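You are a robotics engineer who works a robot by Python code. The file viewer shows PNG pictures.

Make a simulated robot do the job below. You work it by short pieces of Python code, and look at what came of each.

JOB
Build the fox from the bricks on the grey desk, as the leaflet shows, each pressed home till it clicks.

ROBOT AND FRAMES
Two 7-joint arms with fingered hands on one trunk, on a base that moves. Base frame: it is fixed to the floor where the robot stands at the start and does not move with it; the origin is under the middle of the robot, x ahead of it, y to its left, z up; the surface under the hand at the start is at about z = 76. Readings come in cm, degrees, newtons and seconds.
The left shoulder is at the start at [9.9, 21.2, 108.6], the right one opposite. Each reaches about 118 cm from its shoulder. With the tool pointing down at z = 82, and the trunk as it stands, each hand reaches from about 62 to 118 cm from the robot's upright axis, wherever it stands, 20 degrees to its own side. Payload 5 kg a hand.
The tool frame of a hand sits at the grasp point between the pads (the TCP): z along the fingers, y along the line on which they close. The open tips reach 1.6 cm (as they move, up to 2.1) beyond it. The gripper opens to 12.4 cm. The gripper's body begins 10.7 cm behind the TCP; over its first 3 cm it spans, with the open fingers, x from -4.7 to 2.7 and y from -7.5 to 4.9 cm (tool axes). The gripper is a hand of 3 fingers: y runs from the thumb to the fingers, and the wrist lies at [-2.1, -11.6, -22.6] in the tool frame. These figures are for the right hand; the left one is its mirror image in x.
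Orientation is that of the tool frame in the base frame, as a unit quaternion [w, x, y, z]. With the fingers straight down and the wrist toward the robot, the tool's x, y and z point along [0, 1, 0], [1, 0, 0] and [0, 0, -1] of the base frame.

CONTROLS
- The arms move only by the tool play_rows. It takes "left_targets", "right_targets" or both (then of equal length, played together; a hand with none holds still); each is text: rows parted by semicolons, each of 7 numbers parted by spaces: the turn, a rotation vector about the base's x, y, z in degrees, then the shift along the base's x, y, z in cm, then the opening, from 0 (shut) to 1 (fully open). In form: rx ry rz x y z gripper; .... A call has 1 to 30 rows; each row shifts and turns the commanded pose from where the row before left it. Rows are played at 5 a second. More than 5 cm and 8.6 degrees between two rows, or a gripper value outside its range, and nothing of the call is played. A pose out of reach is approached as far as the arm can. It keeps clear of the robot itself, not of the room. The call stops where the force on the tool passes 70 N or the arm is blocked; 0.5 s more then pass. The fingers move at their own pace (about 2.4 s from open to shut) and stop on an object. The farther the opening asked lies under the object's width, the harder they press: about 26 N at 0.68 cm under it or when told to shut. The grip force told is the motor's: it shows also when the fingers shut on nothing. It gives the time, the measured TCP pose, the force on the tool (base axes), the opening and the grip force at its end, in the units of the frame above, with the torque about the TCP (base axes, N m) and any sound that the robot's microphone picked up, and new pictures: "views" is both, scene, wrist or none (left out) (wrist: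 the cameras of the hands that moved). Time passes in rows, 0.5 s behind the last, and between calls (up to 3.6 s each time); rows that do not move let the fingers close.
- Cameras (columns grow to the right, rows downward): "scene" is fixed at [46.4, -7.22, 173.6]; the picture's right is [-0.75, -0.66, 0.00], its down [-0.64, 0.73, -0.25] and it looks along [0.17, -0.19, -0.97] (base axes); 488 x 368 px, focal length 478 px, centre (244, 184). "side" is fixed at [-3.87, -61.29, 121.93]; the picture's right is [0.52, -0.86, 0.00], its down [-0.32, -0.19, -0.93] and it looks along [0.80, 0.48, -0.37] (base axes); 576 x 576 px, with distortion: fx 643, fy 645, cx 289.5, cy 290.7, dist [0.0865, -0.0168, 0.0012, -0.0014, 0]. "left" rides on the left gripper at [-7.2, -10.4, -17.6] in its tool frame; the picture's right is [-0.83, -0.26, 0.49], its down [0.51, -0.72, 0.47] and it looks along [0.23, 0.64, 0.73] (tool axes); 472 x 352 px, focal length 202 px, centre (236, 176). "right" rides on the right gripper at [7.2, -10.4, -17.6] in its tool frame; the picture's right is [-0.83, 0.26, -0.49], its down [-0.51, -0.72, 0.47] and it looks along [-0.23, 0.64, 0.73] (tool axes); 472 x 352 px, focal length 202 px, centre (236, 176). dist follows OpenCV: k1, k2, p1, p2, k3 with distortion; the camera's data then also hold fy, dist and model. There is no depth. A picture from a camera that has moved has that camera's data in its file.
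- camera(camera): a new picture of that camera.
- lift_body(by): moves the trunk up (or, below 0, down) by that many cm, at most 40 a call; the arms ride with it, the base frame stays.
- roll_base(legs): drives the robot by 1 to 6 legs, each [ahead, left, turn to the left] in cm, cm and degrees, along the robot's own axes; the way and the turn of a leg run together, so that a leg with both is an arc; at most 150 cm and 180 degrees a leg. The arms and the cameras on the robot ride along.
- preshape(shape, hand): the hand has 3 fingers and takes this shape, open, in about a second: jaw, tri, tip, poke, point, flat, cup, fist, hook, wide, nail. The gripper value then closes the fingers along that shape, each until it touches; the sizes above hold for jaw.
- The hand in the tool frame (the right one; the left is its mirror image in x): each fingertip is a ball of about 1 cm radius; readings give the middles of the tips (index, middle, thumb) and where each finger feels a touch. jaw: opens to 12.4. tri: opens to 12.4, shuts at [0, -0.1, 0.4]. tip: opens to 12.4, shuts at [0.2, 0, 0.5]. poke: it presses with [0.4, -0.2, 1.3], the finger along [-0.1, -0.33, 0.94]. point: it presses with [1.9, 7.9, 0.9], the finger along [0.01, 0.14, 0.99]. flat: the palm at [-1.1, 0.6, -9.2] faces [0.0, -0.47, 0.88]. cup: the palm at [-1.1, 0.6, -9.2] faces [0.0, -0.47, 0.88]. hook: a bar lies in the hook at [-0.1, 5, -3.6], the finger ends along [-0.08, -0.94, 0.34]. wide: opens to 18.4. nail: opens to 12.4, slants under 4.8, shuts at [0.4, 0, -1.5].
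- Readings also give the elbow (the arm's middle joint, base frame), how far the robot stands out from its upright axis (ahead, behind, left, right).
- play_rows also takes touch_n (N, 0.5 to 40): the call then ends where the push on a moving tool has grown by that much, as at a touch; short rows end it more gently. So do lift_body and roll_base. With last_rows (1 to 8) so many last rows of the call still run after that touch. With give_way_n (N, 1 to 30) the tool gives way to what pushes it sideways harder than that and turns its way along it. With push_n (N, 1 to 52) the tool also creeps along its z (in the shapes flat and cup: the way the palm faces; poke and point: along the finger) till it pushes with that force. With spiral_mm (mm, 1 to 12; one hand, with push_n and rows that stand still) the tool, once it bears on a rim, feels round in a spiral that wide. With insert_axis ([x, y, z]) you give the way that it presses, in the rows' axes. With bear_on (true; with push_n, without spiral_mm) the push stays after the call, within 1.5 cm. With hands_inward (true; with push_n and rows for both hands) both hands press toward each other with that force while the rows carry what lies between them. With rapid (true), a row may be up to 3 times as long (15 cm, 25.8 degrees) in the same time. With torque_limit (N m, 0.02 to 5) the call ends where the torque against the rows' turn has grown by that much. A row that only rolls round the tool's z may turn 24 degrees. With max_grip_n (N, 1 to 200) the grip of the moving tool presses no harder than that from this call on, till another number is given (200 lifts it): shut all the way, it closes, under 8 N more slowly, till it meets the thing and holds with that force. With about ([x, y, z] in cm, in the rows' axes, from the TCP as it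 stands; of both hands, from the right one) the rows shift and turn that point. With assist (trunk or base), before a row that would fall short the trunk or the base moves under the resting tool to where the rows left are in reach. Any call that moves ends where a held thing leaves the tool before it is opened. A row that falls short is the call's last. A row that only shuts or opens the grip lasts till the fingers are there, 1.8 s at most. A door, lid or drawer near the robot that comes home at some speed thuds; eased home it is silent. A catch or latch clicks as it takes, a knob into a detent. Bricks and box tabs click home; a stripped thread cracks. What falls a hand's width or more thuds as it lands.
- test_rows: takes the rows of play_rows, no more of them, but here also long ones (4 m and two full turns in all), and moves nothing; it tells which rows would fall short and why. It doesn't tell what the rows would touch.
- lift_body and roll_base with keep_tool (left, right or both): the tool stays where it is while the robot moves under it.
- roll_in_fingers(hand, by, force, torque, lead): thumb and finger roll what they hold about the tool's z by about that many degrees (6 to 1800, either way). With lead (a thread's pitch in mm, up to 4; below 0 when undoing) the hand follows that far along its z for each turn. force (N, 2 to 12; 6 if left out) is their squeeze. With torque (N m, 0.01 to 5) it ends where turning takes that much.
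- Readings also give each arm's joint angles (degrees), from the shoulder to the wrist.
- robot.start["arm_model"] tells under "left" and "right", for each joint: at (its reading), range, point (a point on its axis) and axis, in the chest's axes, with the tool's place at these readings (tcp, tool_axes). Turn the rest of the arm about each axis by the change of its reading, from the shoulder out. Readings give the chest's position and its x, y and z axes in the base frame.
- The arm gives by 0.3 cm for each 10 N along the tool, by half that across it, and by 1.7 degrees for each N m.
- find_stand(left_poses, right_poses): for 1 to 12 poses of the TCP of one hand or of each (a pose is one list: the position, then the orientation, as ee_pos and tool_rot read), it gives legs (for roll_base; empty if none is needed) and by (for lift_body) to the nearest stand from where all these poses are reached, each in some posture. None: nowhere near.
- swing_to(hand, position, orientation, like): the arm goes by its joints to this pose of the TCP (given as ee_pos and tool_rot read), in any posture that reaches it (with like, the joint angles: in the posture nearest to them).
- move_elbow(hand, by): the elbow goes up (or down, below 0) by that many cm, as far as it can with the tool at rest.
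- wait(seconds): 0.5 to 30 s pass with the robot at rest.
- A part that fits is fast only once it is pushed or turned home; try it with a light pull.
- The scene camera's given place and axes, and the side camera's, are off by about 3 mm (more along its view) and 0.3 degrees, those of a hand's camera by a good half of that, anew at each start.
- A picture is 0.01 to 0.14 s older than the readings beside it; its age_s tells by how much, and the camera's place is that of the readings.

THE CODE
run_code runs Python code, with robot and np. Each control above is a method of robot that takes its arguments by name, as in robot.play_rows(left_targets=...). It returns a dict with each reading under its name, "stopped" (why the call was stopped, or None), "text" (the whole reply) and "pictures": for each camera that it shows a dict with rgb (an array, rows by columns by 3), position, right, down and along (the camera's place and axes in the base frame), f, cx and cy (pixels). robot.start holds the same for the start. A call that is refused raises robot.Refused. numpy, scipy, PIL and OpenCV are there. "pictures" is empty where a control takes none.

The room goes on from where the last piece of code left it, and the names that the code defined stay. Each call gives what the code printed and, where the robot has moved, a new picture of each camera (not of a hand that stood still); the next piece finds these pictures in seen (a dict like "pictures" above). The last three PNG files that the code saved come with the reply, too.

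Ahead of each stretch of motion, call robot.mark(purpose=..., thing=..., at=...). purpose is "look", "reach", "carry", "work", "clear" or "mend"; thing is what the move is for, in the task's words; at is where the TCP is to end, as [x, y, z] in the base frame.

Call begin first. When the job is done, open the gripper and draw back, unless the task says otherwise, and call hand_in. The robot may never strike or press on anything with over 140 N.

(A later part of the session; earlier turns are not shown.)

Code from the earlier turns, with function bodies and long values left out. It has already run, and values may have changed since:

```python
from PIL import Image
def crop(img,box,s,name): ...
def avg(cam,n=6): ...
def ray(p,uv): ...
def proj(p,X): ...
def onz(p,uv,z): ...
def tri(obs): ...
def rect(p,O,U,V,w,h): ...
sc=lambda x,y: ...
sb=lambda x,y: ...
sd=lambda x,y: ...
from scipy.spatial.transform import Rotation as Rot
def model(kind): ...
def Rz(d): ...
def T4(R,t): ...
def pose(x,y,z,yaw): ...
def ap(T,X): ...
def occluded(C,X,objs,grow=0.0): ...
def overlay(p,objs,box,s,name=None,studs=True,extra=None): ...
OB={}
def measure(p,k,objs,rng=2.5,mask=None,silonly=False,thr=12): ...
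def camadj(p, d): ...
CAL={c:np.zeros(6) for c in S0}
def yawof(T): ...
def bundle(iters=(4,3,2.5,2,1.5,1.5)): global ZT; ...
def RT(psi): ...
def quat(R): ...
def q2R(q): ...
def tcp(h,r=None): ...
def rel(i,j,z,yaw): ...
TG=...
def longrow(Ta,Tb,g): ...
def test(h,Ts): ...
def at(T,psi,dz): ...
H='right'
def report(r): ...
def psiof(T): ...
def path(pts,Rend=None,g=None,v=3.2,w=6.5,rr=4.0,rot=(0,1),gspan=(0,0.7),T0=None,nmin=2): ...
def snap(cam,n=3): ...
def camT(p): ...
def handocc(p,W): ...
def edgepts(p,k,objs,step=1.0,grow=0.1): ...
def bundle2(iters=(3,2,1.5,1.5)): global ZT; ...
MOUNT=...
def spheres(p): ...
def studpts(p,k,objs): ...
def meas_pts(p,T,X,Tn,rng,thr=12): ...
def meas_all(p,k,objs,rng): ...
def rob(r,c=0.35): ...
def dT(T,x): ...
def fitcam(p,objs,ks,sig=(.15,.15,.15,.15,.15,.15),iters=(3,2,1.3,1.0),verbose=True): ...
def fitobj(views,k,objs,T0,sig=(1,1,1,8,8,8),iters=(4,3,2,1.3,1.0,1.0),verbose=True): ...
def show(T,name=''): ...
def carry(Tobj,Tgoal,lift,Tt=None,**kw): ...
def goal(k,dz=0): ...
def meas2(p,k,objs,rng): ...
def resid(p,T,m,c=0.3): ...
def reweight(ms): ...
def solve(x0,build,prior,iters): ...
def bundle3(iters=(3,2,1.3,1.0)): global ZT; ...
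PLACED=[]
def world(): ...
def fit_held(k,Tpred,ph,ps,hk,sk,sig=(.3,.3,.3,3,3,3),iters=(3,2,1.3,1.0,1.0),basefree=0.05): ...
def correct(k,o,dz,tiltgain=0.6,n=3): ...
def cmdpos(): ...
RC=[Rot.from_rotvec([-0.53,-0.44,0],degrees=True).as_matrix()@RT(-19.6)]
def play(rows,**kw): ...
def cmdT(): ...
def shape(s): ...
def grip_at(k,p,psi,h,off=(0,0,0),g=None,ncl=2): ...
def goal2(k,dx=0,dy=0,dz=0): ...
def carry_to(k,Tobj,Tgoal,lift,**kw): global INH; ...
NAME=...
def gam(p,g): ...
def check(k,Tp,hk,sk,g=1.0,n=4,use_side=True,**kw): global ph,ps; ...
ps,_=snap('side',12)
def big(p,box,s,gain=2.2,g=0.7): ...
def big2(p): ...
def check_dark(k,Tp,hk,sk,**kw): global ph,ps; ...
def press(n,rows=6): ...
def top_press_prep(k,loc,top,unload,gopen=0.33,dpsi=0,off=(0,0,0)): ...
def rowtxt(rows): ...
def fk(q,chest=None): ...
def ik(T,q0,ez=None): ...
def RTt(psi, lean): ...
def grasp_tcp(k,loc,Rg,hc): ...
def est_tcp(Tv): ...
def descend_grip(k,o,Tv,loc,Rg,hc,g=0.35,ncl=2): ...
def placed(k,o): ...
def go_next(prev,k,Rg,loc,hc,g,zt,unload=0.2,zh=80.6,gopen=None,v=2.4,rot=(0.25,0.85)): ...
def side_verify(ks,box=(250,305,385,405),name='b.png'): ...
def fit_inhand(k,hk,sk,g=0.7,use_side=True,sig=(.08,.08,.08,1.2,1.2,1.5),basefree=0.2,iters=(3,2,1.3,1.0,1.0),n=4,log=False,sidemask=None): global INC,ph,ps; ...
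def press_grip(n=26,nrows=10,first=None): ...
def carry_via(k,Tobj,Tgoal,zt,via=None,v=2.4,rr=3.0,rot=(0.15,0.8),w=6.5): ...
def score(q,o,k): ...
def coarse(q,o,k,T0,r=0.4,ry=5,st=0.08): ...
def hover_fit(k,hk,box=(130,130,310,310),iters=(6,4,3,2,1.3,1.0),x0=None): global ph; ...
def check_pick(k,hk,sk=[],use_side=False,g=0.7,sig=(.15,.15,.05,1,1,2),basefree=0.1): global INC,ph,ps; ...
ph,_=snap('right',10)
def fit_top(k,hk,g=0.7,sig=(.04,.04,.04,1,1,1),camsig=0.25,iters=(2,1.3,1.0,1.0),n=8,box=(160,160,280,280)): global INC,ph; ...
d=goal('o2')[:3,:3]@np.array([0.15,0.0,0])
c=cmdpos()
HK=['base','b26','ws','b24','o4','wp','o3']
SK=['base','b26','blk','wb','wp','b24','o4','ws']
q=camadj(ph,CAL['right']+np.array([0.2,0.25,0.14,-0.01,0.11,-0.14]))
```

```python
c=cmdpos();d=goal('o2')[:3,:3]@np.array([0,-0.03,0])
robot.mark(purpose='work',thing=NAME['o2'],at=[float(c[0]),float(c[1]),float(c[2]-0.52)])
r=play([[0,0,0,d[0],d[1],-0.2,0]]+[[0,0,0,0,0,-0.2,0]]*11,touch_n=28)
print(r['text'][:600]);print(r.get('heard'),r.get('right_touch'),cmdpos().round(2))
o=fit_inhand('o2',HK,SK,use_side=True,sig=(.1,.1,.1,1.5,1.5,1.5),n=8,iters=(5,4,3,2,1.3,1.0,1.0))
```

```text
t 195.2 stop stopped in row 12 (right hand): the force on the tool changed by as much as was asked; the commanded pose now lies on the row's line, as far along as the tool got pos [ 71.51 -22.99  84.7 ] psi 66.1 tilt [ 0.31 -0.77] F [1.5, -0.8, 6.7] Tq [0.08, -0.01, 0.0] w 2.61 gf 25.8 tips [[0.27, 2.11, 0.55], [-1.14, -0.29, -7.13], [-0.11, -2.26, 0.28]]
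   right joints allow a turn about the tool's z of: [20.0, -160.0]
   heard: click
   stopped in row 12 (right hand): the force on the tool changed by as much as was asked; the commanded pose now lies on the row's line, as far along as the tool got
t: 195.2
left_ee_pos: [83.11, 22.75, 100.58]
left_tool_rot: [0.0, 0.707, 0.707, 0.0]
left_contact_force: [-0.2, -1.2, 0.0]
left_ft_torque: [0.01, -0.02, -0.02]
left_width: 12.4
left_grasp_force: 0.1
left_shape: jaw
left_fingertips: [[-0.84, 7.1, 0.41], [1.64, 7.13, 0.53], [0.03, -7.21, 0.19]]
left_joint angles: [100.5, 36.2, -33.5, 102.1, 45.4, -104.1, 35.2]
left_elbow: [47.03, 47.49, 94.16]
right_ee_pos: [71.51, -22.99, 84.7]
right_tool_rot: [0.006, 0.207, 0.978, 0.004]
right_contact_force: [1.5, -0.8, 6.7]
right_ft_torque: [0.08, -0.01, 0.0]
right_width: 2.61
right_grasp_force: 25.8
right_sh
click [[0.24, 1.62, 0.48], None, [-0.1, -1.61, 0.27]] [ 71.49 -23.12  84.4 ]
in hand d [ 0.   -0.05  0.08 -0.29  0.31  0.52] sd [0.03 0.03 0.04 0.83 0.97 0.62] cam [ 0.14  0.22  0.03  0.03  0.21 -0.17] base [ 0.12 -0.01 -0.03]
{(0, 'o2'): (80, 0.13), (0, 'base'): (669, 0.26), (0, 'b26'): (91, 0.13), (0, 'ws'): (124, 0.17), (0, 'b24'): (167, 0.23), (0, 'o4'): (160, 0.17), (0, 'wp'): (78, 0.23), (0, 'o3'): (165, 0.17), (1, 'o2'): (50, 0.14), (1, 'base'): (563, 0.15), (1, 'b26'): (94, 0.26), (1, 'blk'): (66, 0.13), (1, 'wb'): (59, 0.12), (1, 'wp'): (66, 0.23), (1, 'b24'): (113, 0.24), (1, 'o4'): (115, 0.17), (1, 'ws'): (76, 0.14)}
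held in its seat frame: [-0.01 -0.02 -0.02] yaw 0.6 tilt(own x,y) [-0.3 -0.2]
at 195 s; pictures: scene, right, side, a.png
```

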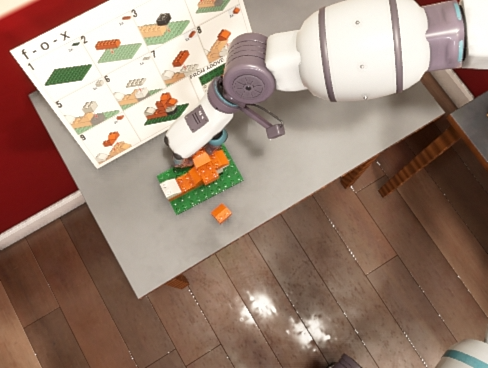

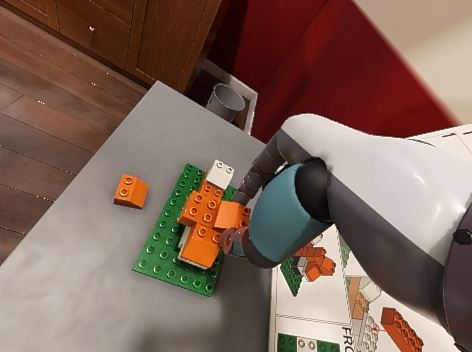

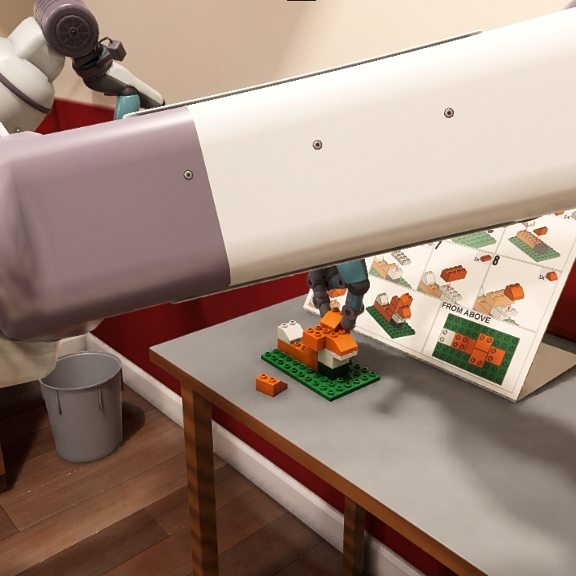

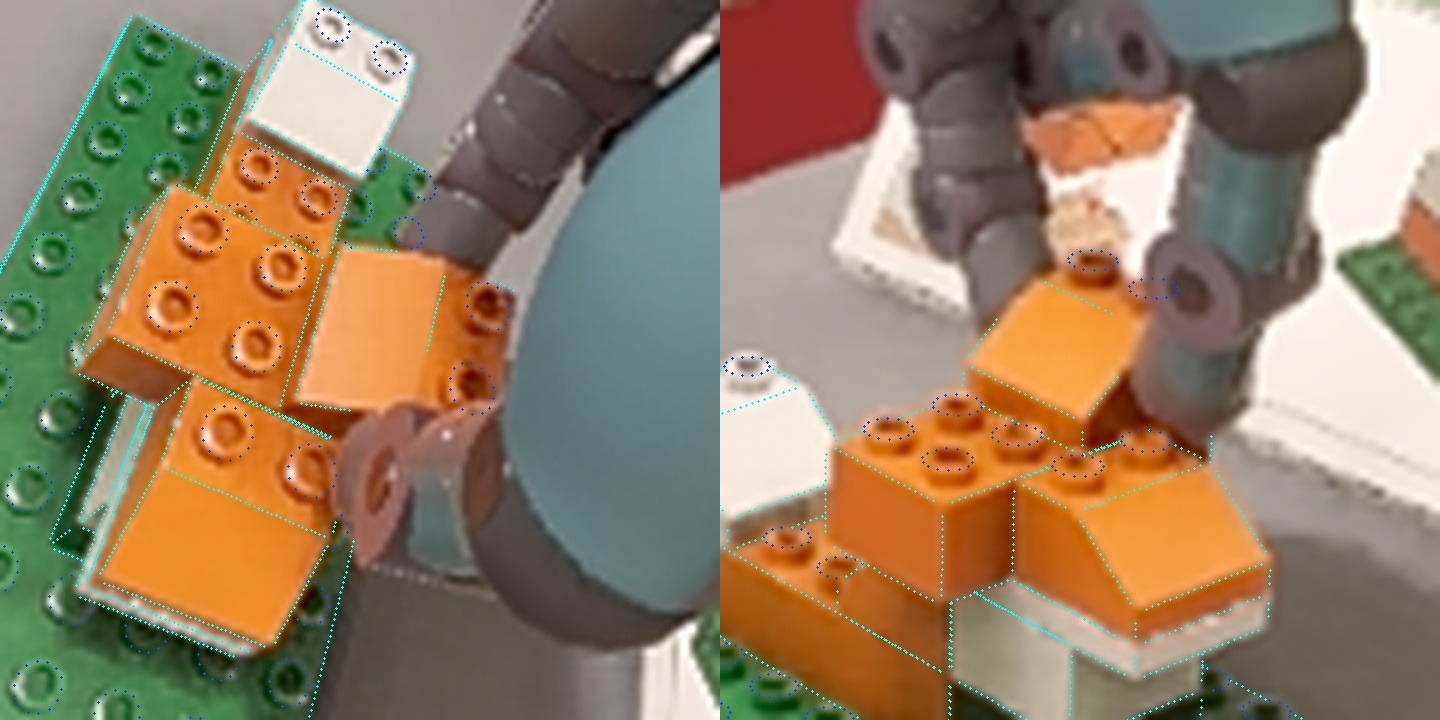

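```python
placed('o2',o)
print(np.round(Rot.from_matrix(RC[0]@tcp(H)[:3,:3].T).as_rotvec(degrees=True),2))
RC[0]=Rot.from_rotvec([-0.13,0.5,0],degrees=True).as_matrix()@tcp(H)[:3,:3] if np.linalg.norm(Rot.from_matrix(RC[0]@tcp(H)[:3,:3].T).as_rotvec(degrees=True))>1.5 else RC[0]
Rg=RT(yawof(OB['o3'])+90)
T0=cmdT();gp=grasp_tcp('o3',(-0.3,0),Rg,1.62);print(gp)
T0[2,3]+=0.3
rows=path([[T0[0,3],T0[1,3],88.3],[gp[0],gp[1],88.3],[gp[0],gp[1],80.8]],Rg,g=0.37,gspan=(0.3,0.7),T0=T0,v=2.4,rot=(0.25,0.85),rr=3.0)
P=T0[:3,3]+np.cumsum(np.array(rows)[:,3:6],0);Bi=np.linalg.inv(OB['base'])
print(np.c_[P,ap(Bi,P)].round(2))
print(ap(Bi,goal('o2')[:3,3]).round(2),ap(Bi,goal('b24')[:3,3]).round(2),ap(Bi,OB['o3'][:3,3]).round(2))
```

```text
[-0.13  0.79  0.27]
[ 61.68480288 -18.01821733  77.98291209]
[[ 71.49 -23.12  85.37   1.73   1.89   9.38]
 [ 71.46 -23.11  86.54   1.72   1.86  10.55]
 [ 70.7  -22.71  87.84   1.62   1.01  11.85]
 [ 69.02 -21.84  88.29   1.38  -0.87  12.3 ]
 [ 67.04 -20.8   88.3    1.1   -3.09  12.31]
 [ 64.94 -19.71  88.3    0.8   -5.44  12.31]
 [ 62.88 -18.64  87.97   0.51  -7.74  11.98]
 [ 61.76 -18.06  86.23   0.35  -8.99  10.24]
 [ 61.68 -18.02  84.26   0.34  -9.08   8.27]
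 [ 61.68 -18.02  82.64   0.34  -9.08   6.65]
 [ 61.68 -18.02  81.47   0.34  -9.08   5.48]
 [ 61.68 -18.02  80.8    0.34  -9.08   4.81]]
[1.6  1.6  7.04] [1.6  0.   5.12] [ 0.35 -8.9   0.  ]
at 195 s; pictures: scene, side
```

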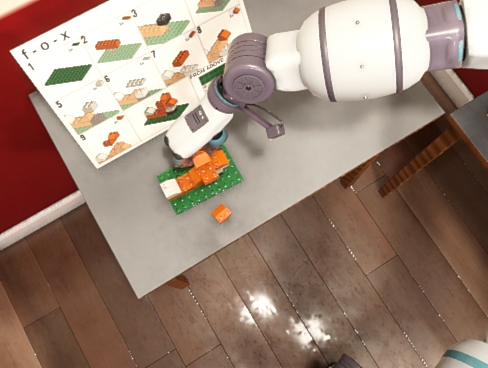

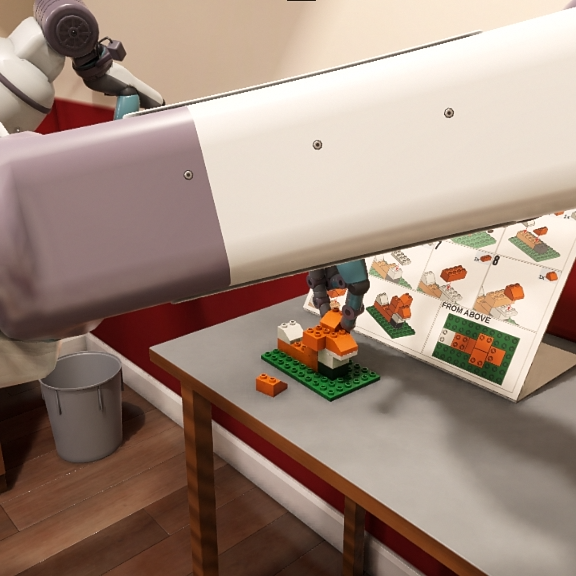

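```python
r=go_next('o2','o3',Rg,(-0.3,0),1.62,0.37,88.3,gopen=0.34,unload=0.3,zh=80.8)
o,Tv=hover_fit('o3',['base','b26','ws','b24','o4','wp'],iters=(4,3,2,1.3,1.0))
```

```text
every row is in reach 13
t 196.7 stop None pos [ 71.36 -23.22  84.68] psi 66.2 tilt [-0.07 -0.34] F [-0.2, -0.4, 0.6] Tq [-0.02, 0.02, 0.01] w 4.37 gf 0.2 tips [[0.11, 3.08, 0.44], [-1.26, -0.42, -5.93], [0.0, -3.19, 0.36]]
   right joints allow a turn about the tool's z of: [20.0, -160.0]
t 199.5 stop None pos [ 61.65 -17.78  80.85] psi 83.1 tilt [-0.11  0.01] F [-0.4, 0.6, -0.3] Tq [0.02, 0.02, 0.02] w 4.65 gf 0.0 tips [[0.06, 3.15, 0.5], [-1.23, -0.41, -5.66], [-0.03, -3.25, 0.26]]
   right joints allow a turn about the tool's z of: [20.0, -160.0]
[-28.3, 120.5, 51.5, 118.4, 121.0, -40.1, -45.5] [34.63, -60.88, 118.32]
camera-derived tcp [ 61.45 -17.89  80.98]
[-0.07  0.04 -0.48  0.11  0.14  0.04 -0.05  0.11 -0.07 -0.18  0.03 -0.25] {(0, 'o3'): (137, 0.17), (0, 'base'): (270, 0.18), (0, 'b26'): (13, 0.2), (0, 'b24'): (86, 0.32), (0, 'o4'): (247, 0.2), (0, 'wp'): (125, 0.13)}
vision tcp [ 61.66 -17.97  80.95]
at 199 s; pictures: scene, right, side, a.png
```

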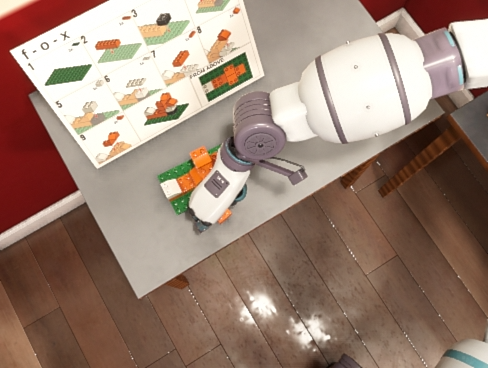

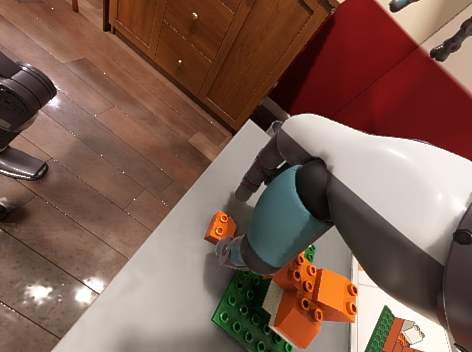

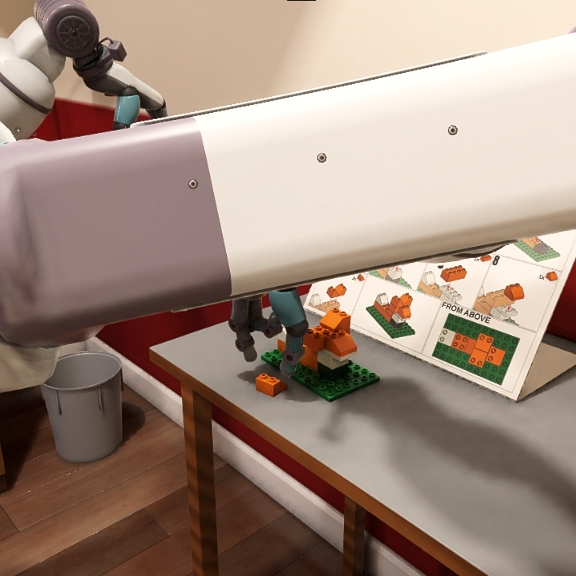

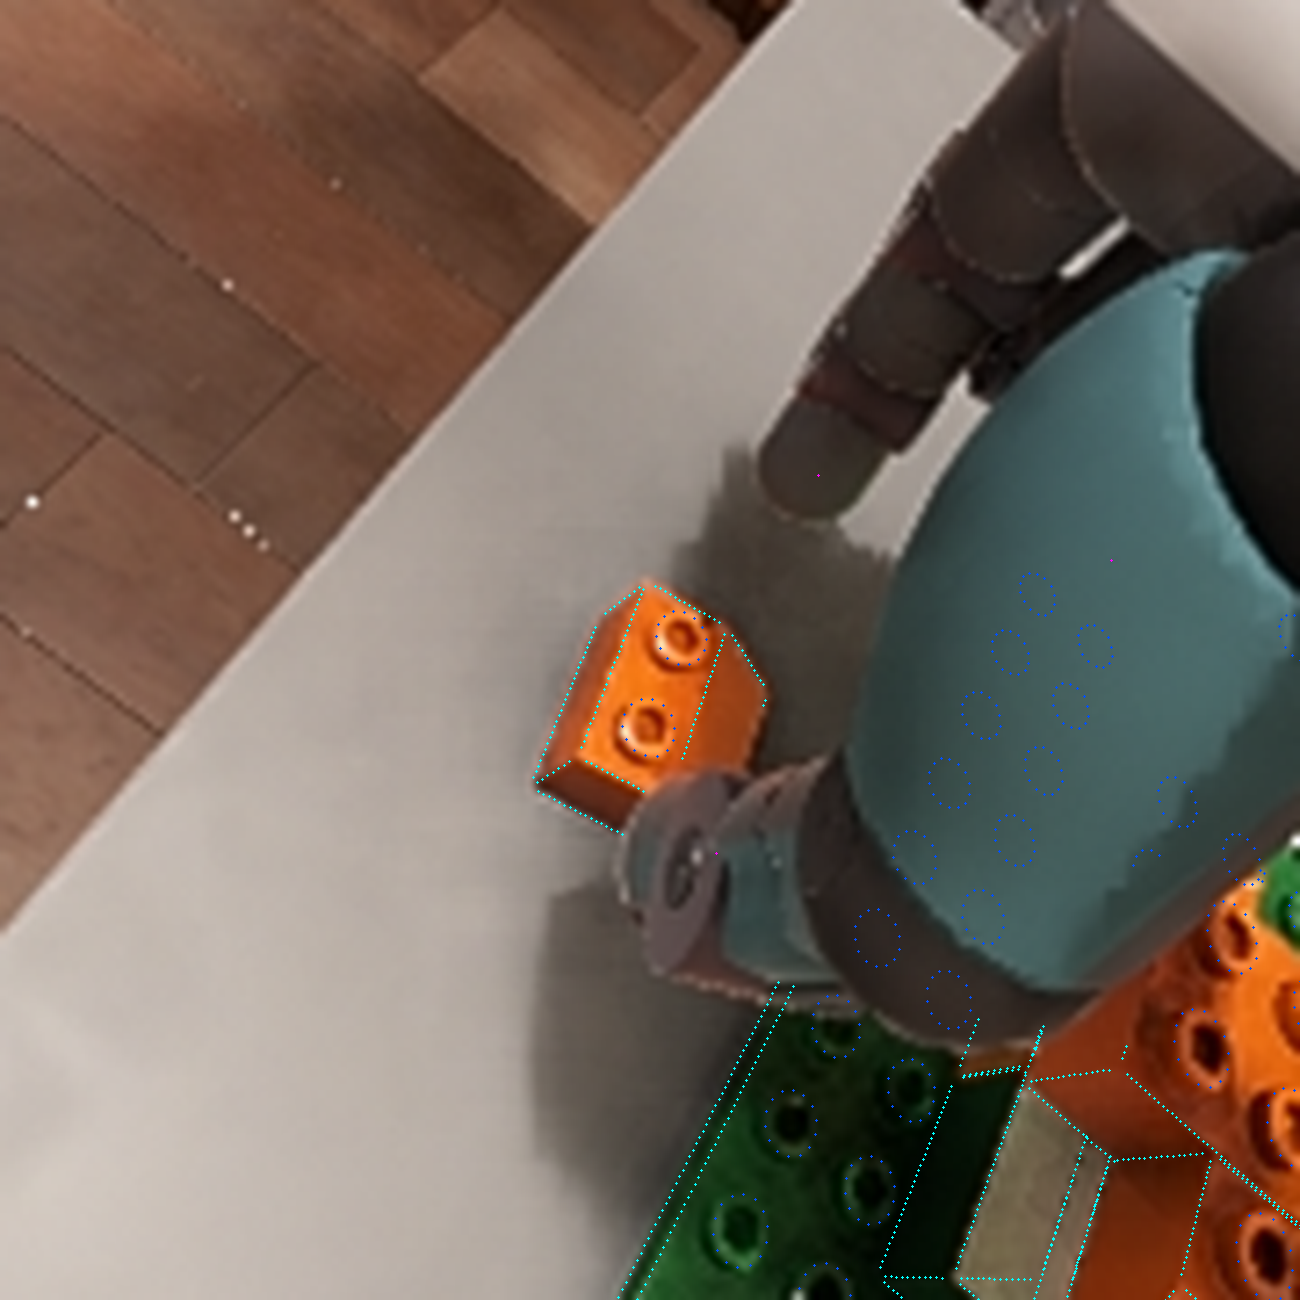

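```python
Rg=RT(yawof(o['o3'])+90)
r=descend_grip('o3',o,Tv,(-0.3,0),Rg,1.62,g=0.35)
o=check_pick('o3',['base','b24','o4','wp'],['base','b26','ws'],use_side=True)
uv=proj(camadj(ps,CAL['side']),o['o3'][:3,3])[0].astype(int)
overlay(camadj(ps,CAL['side']),o,(uv[0]-45,uv[1]-50,uv[0]+45,uv[1]+40),8,'b.png');
```

```text
down by [-0.04 -0.1  -2.92]
every row is in reach
t 202.2 stop None pos [ 61.61 -18.05  77.82] psi 82.7 tilt [ 0.09 -0.46] F [0.3, 0.4, -0.3] Tq [-0.02, 0.01, -0.05] w 2.61 gf 25.9 tips [[0.12, 2.13, 0.54], [-1.21, -0.42, -6.68], [-0.06, -2.38, 0.25]]
   right joints allow a turn about the tool's z of: [20.0, -160.0]
[[0.23, 1.54, 0.55], None, [0.01, -1.72, 0.3]]
held d [0. 0. 0. 0. 0. 0.] sd [0.3 0.3 0.3 3.  3.  3. ] cam [ 0.01 -0.17 -0.2   0.08  0.08 -0.02] base [ 0.09 -0.01  0.  ]
{(0, 'base'): (181, 0.22), (0, 'b24'): (77, 0.39), (0, 'o4'): (121, 0.15), (0, 'wp'): (97, 0.12)}
coarse [-0.4   0.24  2.  ] 7.72
held d [-0.13 -0.05 -0.01  0.39 -0.88  0.05] sd [0.04 0.04 0.04 0.66 0.52 0.54] cam [-0.17 -0.03 -0.03  0.04  0.01  0.02] base [-0.21 -0.03 -0.32]
{(0, 'o3'): (127, 0.18), (0, 'base'): (181, 0.27), (0, 'b24'): (76, 0.47), (0, 'o4'): (122, 0.21), (0, 'wp'): (102, 0.13), (1, 'o3'): (40, 0.5), (1, 'base'): (419, 0.16), (1, 'b26'): (22, 0.31)}
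held in its seat frame: [-7.82  1.34 -7.02] yaw 15.3 tilt(own x,y) [ 0.5 -0.8]
world [ 61.28 -17.81  76.02] yaw -5.3 tilt(own x,y) [ 0.5 -0.8]
moved by [-0.52  0.18  0.02] yaw 2.0 tilt(own x,y) [ 0.5 -0.8]
at 202 s; pictures: scene, right, side, a.png, b.png
```

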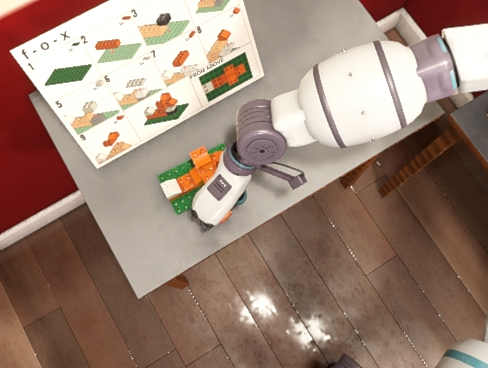

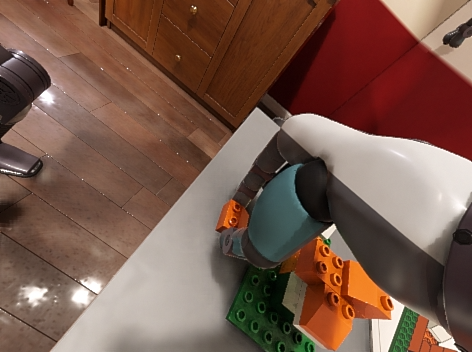

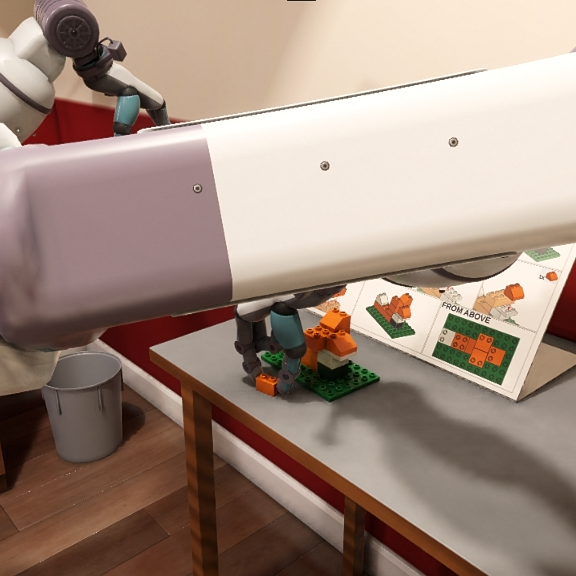

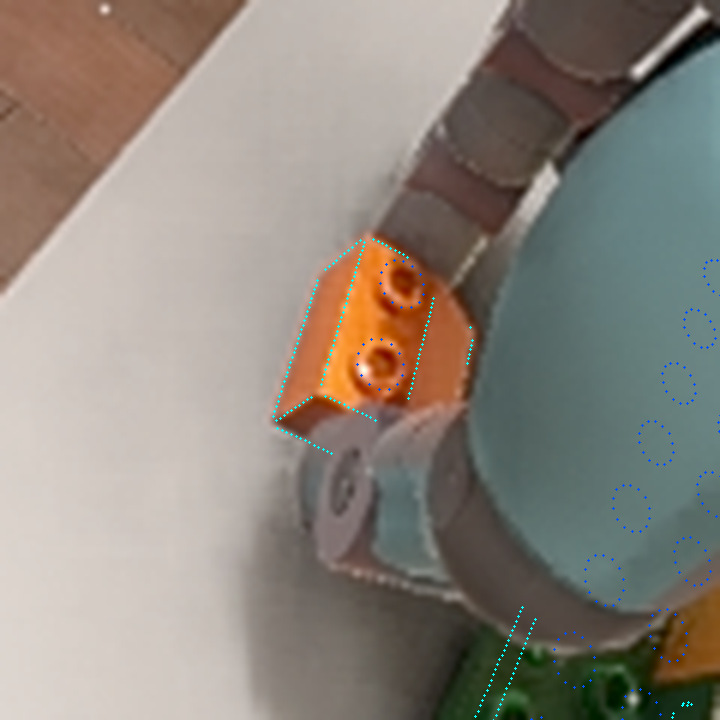

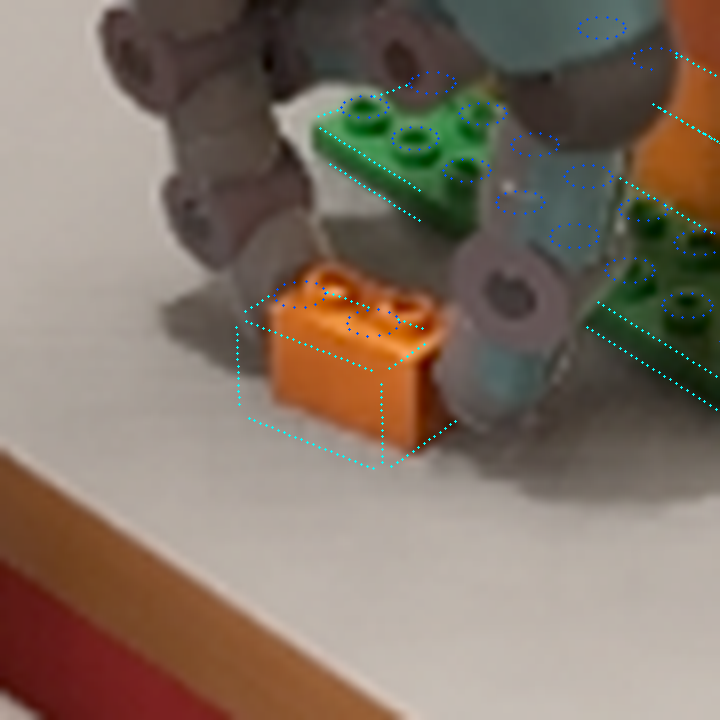

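```python
qs=camadj(ps,CAL['side']);B0=OB['base'].copy();E0=OB['o3'].copy()
def build(x):
    o=dict(OB);o['base']=dT(B0,np.array([x[0],x[1],0,0,0,x[2]]))
    for a in PLACED:o[a]=o['base']@TG[a]
    o['o3']=dT(E0,np.array([x[3],x[4],0,0,0,x[5]]))
    return [(qs,o,['base','b24','o4','o2','wp','o3'])]
x,sd,stat=solve(np.zeros(6),build,lambda x:x/np.array([.3,.3,2,.3,.3,3]),(3,2,1.3,1.0,1.0));print(x.round(2),sd.round(2),stat)
o1_=build(x)[0][1];OB['base']=o1_['base'];B0=OB['base'].copy();E1=o1_['o3']
def build(x):
    o=dict(OB);o['base']=dT(B0,np.array([x[0],x[1],0,0,0,x[2]]))
    for a in PLACED:o[a]=o['base']@TG[a]
    o['o3']=dT(E1,x[3:9])
    return [(camadj(ph,CAL['right']+x[9:15]),o,['base','b24','o4','wp','o2','o3']),(qs,o,['base','b24','o4','o2','wp','o3'])]
x,sd,stat=solve(np.zeros(15),build,lambda x:x/np.r_[.1,.1,1,.1,.1,.05,1,1,2,[.15]*6],(6,5,4,3,2,1.3,1.0,1.0));print(x.round(2),stat)
B=build(x);o=B[0][1];show(np.linalg.inv(E0)@o['o3'],'moved by')
uv=proj(qs,o['o3'][:3,3])[0].astype(int)
Image.fromarray(np.hstack([overlay(B[0][0],o,(200,170,380,350),4),overlay(qs,o,(uv[0]-25,uv[1]-80,uv[0]+95,uv[1]+40),6)])).save('a.png')
print('in tool',(np.linalg.inv(camT(camadj(ph,x[9:15]))@np.linalg.inv(MOUNT))@o['o3']).round(2))
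```

```text
[-0.23 -0.03 -0.37  0.18  0.    1.94] [0.01 0.01 0.12 0.03 0.03 0.94] {(0, 'base'): (421, 0.15), (0, 'b24'): (80, 0.23), (0, 'o4'): (120, 0.13), (0, 'o2'): (102, 0.25), (0, 'wp'): (69, 0.12), (0, 'o3'): (82, 0.15)}
[ 0.01  0.    0.01 -0.11 -0.05  0.08  0.31 -0.86  0.31  0.24  0.16 -0.03
 -0.23  0.22 -0.1 ] {(0, 'base'): (275, 0.21), (0, 'b24'): (97, 0.37), (0, 'o4'): (255, 0.24), (0, 'wp'): (143, 0.13), (0, 'o2'): (180, 0.28), (0, 'o3'): (98, 0.13), (1, 'base'): (419, 0.14), (1, 'b24'): (80, 0.25), (1, 'o4'): (119, 0.17), (1, 'o2'): (101, 0.25), (1, 'wp'): (69, 0.12), (1, 'o3'): (85, 0.13)}
moved by [ 0.07 -0.04  0.08] yaw 2.2 tilt(own x,y) [ 0.4 -0.8]
in tool [[-1.    0.04  0.   -0.04]
 [ 0.04  1.   -0.01  0.15]
 [-0.   -0.01 -1.    1.86]
 [ 0.    0.    0.    1.  ]]
at 202 s; pictures: a.png
```

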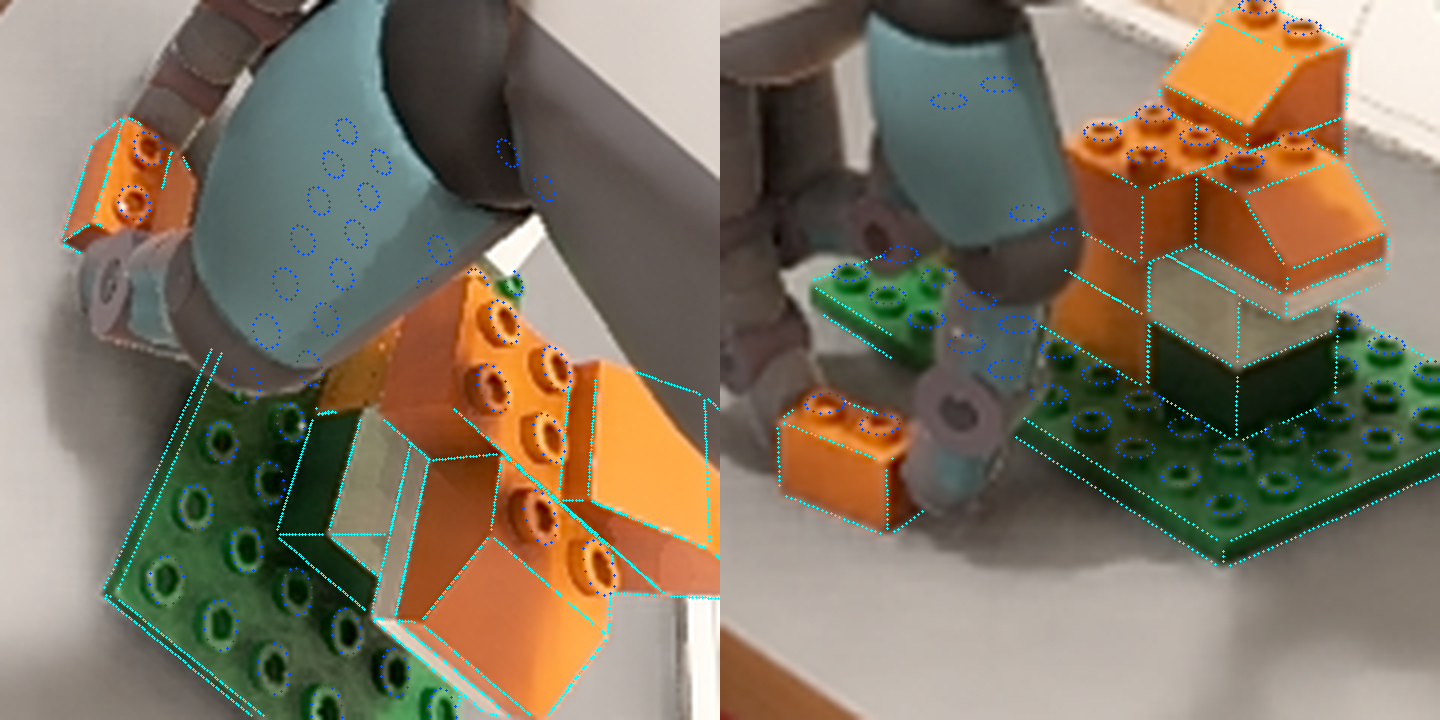

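```python
OB['base']=o['base']
for a in PLACED:OB[a]=goal(a)
INC=np.linalg.inv(camT(B[0][0]))@o['o3']
r=carry_via('o3',o['o3'],goal2('o3',-0.3,0,0.8),87.2,rr=2.8)
HK=['base','b26','ws','b24','o4','wp','o2'];SK=['base','b26','blk','wb','wp','b24','o4','ws']
o=fit_inhand('o3',HK,SK,use_side=True,sig=(.08,.08,.08,1.2,1.2,1.5),n=8,iters=(6,5,4,3,2,1.3,1.0,1.0))
```

```text
every row is in reach 11
t 204.6 stop None pos [ 67.66 -21.69  85.5 ] psi 67.3 tilt [0.02 0.7 ] F [-0.6, 0.5, 0.0] Tq [0.01, -0.03, 0.0] w 2.61 gf 25.6 tips [[0.12, 2.13, 0.54], [-1.25, -0.29, -7.09], [-0.06, -2.38, 0.25]]
   right joints allow a turn about the tool's z of: [170.0, -160.0]
[-22.2, 120.0, 49.5, 113.0, 120.2, -40.2, -32.9] [33.46, -61.63, 120.83]
in hand d [-0.01 -0.01  0.08 -0.2  -0.69  1.03] sd [0.04 0.03 0.04 0.75 0.71 0.68] cam [ 0.18 -0.04  0.36 -0.18  0.08 -0.29] base [-0.02 -0.    0.01]
{(0, 'o3'): (74, 0.19), (0, 'base'): (373, 0.18), (0, 'b26'): (59, 0.11), (0, 'ws'): (49, 0.16), (0, 'b24'): (41, 0.22), (0, 'o4'): (104, 0.44), (0, 'wp'): (83, 0.5), (1, 'o3'): (63, 0.3), (1, 'base'): (554, 0.13), (1, 'b26'): (94, 0.25), (1, 'blk'): (67, 0.13), (1, 'wb'): (59, 0.11), (1, 'wp'): (65, 0.13), (1, 'b24'): (82, 0.19), (1, 'o4'): (114, 0.15), (1, 'ws'): (72, 0.13)}
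held in its seat frame: [-0.26  0.06  0.78] yaw 1.5 tilt(own x,y) [-0.3 -0.5]
at 205 s; pictures: scene, right, side, a.png
```

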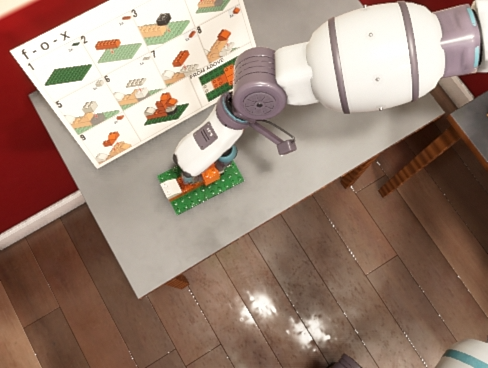

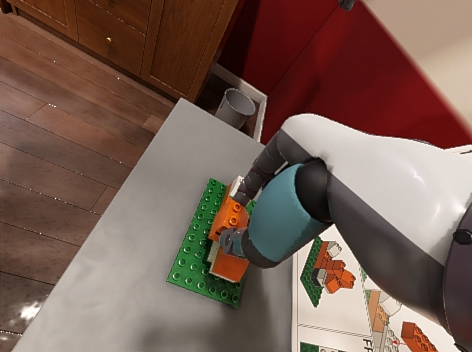

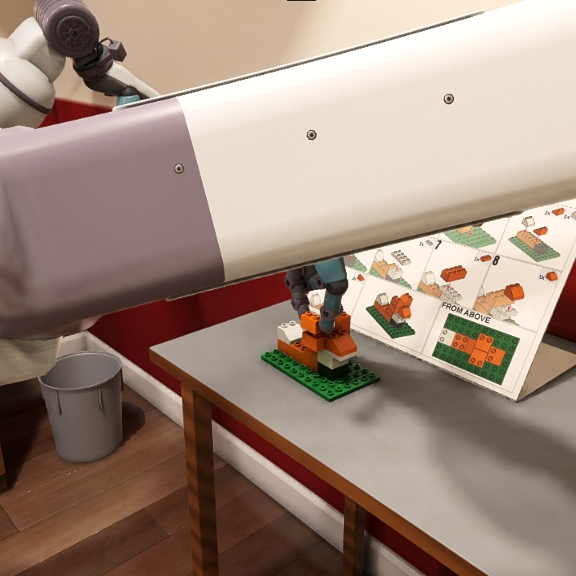

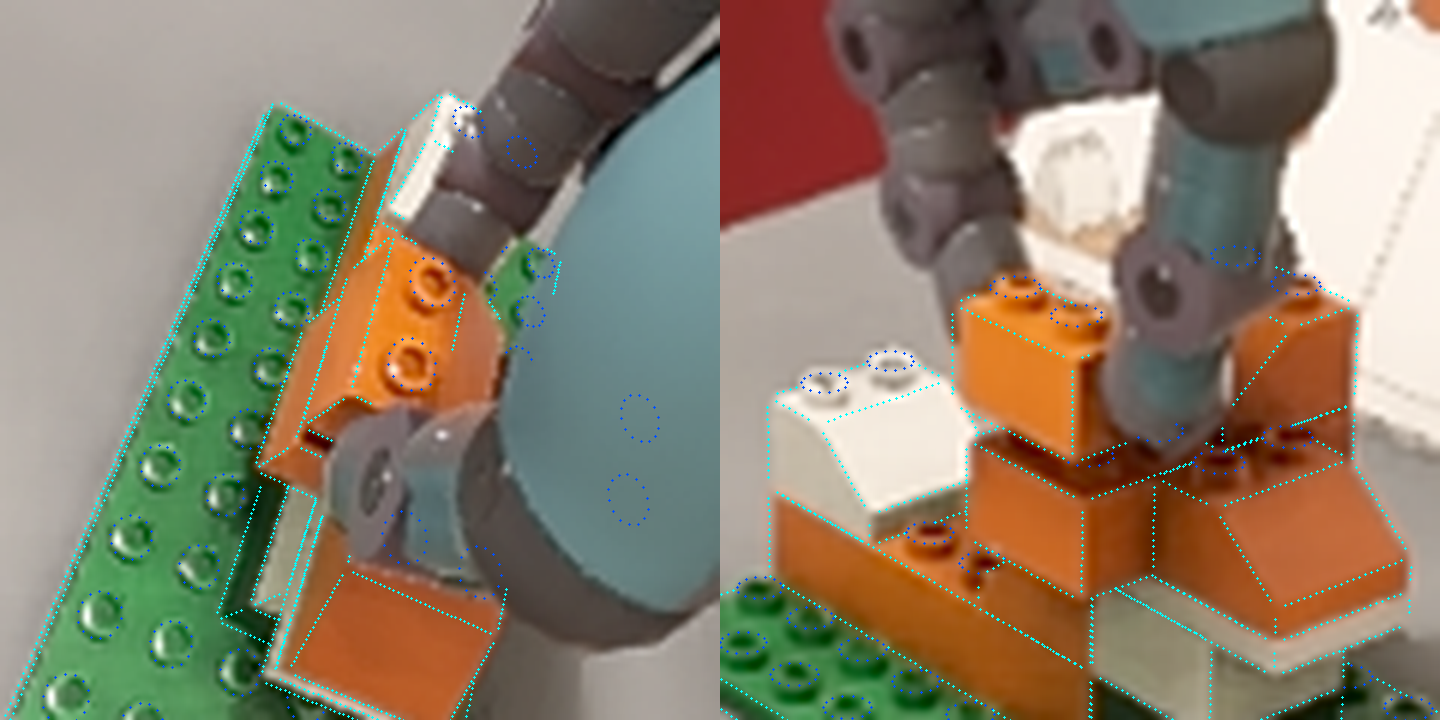

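```python
o=fit_inhand('o3',HK,SK,use_side=True,sig=(.08,.08,.08,1.2,1.2,1.5),n=8,iters=(6,5,4,3,2,1.3,1.0,1.0))
rows=correct('o3',o,0.48,tiltgain=0.3)
c=cmdpos()+np.array(rows)[:,3:6].sum(0)
robot.mark(purpose='carry',thing=NAME['o3'],at=[float(a) for a in c])
r=play(rows)
for i in range(2):
    o=fit_inhand('o3',HK,SK,use_side=True,sig=(.08,.08,.08,1.2,1.2,1.5),n=8,iters=(6,5,4,3,2,1.3,1.0,1.0))
print('cmd',cmdpos().round(2),'tcp',tcp(H)[:3,3].round(2))
```

```text
in hand d [-0.03 -0.    0.06 -0.08 -0.35  0.77] sd [0.04 0.03 0.04 0.74 0.72 0.7 ] cam [ 0.17 -0.02  0.38 -0.16  0.07 -0.28] base [-0.   -0.   -0.01]
{(0, 'o3'): (76, 0.22), (0, 'base'): (609, 0.25), (0, 'b26'): (59, 0.12), (0, 'ws'): (49, 0.17), (0, 'b24'): (44, 0.22), (0, 'o4'): (103, 0.46), (0, 'wp'): (87, 0.41), (1, 'o3'): (71, 0.33), (1, 'base'): (554, 0.13), (1, 'b26'): (93, 0.25), (1, 'blk'): (67, 0.13), (1, 'wb'): (59, 0.12), (1, 'wp'): (65, 0.13), (1, 'b24'): (83, 0.14), (1, 'o4'): (115, 0.15), (1, 'ws'): (72, 0.13)}
held in its seat frame: [-0.28  0.05  0.82] yaw 2.3 tilt(own x,y) [-0.3 -0.8]
correction [ 0.16  0.2  -2.3 ] [ 0.25 -0.14 -0.34]
t 205.3 stop None pos [ 67.85 -21.79  85.44] psi 64.9 tilt [-0.07  0.72] F [0.0, 0.6, 0.7] Tq [0.03, -0.01, 0.02] w 2.61 gf 26.0 tips [[0.12, 2.13, 0.54], [-1.25, -0.29, -7.09], [-0.06, -2.38, 0.25]]
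   right joints allow a turn about the tool's z of: [20.0, -160.0]
in hand d [-0.05 -0.02  0.08  0.13  0.2   0.23] sd [0.03 0.03 0.04 0.76 0.69 0.68] cam [ 0.16  0.07  0.3  -0.17  0.17 -0.27] base [0.   0.   0.03]
{(0, 'o3'): (87, 0.27), (0, 'base'): (626, 0.24), (0, 'b26'): (67, 0.18), (0, 'ws'): (57, 0.16), (0, 'b24'): (68, 0.3), (0, 'o4'): (117, 0.43), (0, 'wp'): (92, 0.42), (1, 'o3'): (62, 0.39), (1, 'base'): (559, 0.14), (1, 'b26'): (95, 0.24), (1, 'blk'): (67, 0.12), (1, 'wb'): (59, 0.12), (1, 'wp'): (66, 0.14), (1, 'b24'): (82, 0.25), (1, 'o4'): (119, 0.23), (1, 'ws'): (76, 0.13)}
held in its seat frame: [-0.03 -0.01  0.69] yaw 0.2 tilt(own x,y) [-0.2 -0.5]
in hand d [-0.03 -0.01  0.03 -0.1   0.06  0.16] sd [0.03 0.03 0.04 0.78 0.7  0.7 ] cam [ 0.16  0.08  0.3  -0.17  0.18 -0.26] base [ 0.   -0.   -0.01]
{(0, 'o3'): (81, 0.28), (0, 'base'): (624, 0.24), (0, 'b26'): (67, 0.17), (0, 'ws'): (57, 0.25), (0, 'b24'): (68, 0.26), (0, 'o4'): (118, 0.42), (0, 'wp'): (94, 0.41), (1, 'o3'): (63, 0.36), (1, 'base'): (559, 0.13), (1, 'b26'): (95, 0.26), (1, 'blk'): (67, 0.13), (1, 'wb'): (59, 0.13), (1, 'wp'): (66, 0.14), (1, 'b24'): (83, 0.24), (1, 'o4'): (117, 0.23), (1, 'ws'): (75, 0.11)}
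held in its seat frame: [-0.05 -0.02  0.71] yaw 0.4 tilt(own x,y) [-0.3 -0.5]
cmd [ 67.86 -21.8   85.3 ] tcp [ 67.85 -21.79  85.44]
at 205 s; pictures: scene, side, a.png
```

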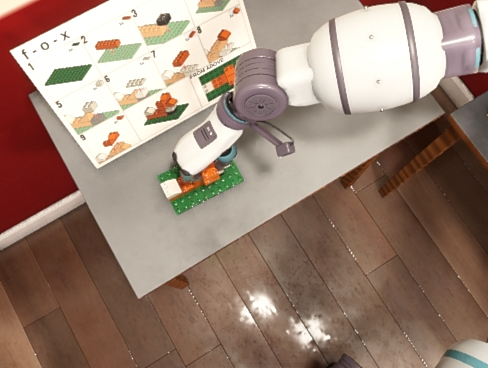

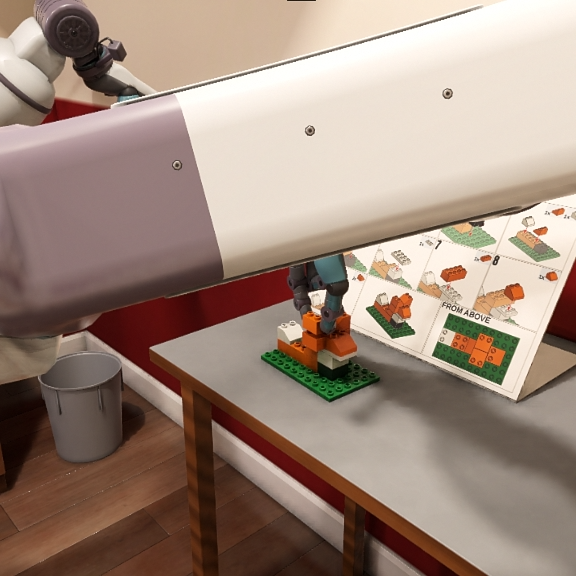

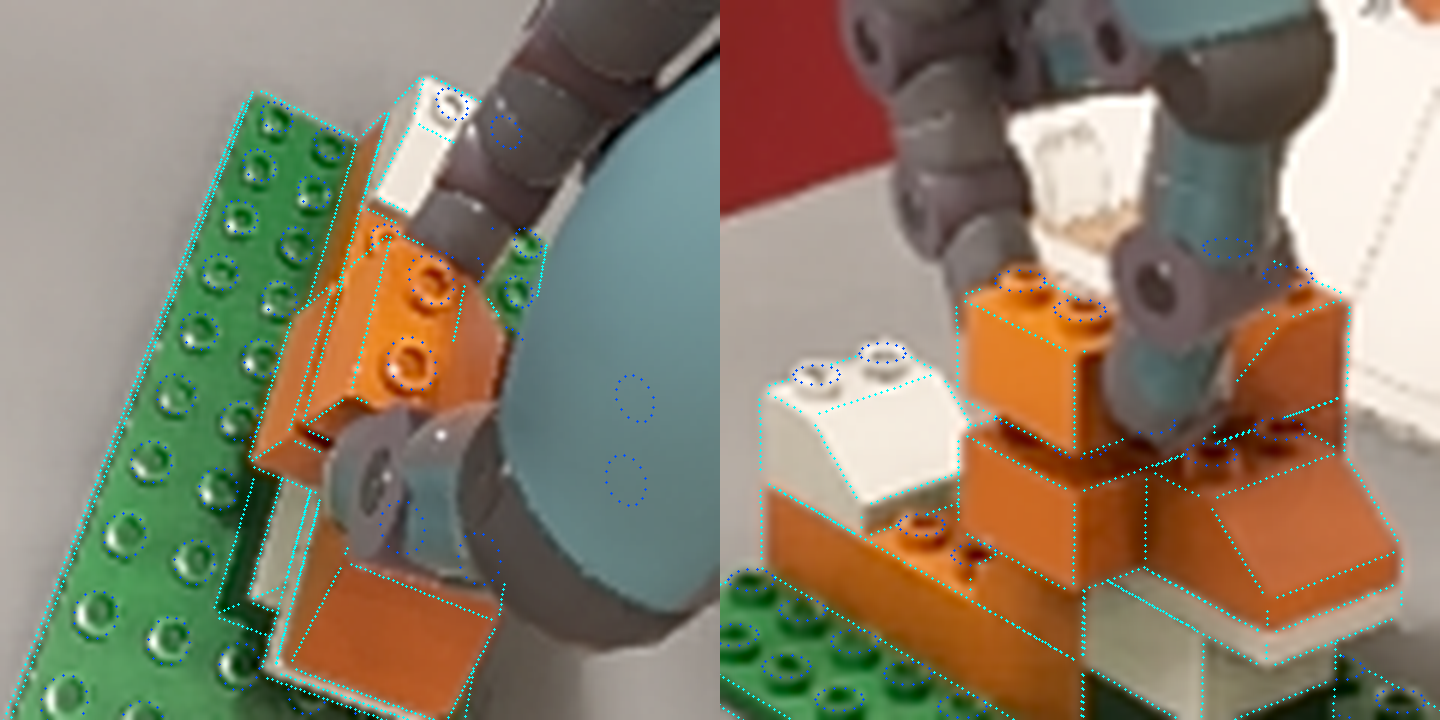

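```python
import cv2
p1,_=snap('right',10);p2,_=snap('side',10)
def crop(p,box,s):
    im=p['rgb'][box[1]:box[3],box[0]:box[2]].astype(np.float32)
    im=255*(np.clip(im,0,255)/255)**0.75
    return np.clip(cv2.resize(im,None,fx=s,fy=s,interpolation=cv2.INTER_CUBIC),0,255).astype(np.uint8)
Image.fromarray(np.hstack([crop(p1,(198,190,258,250),12),crop(p2,(294,300,354,360),12)])).save('b.png')
```

```text
at 205 s; pictures: b.png
```

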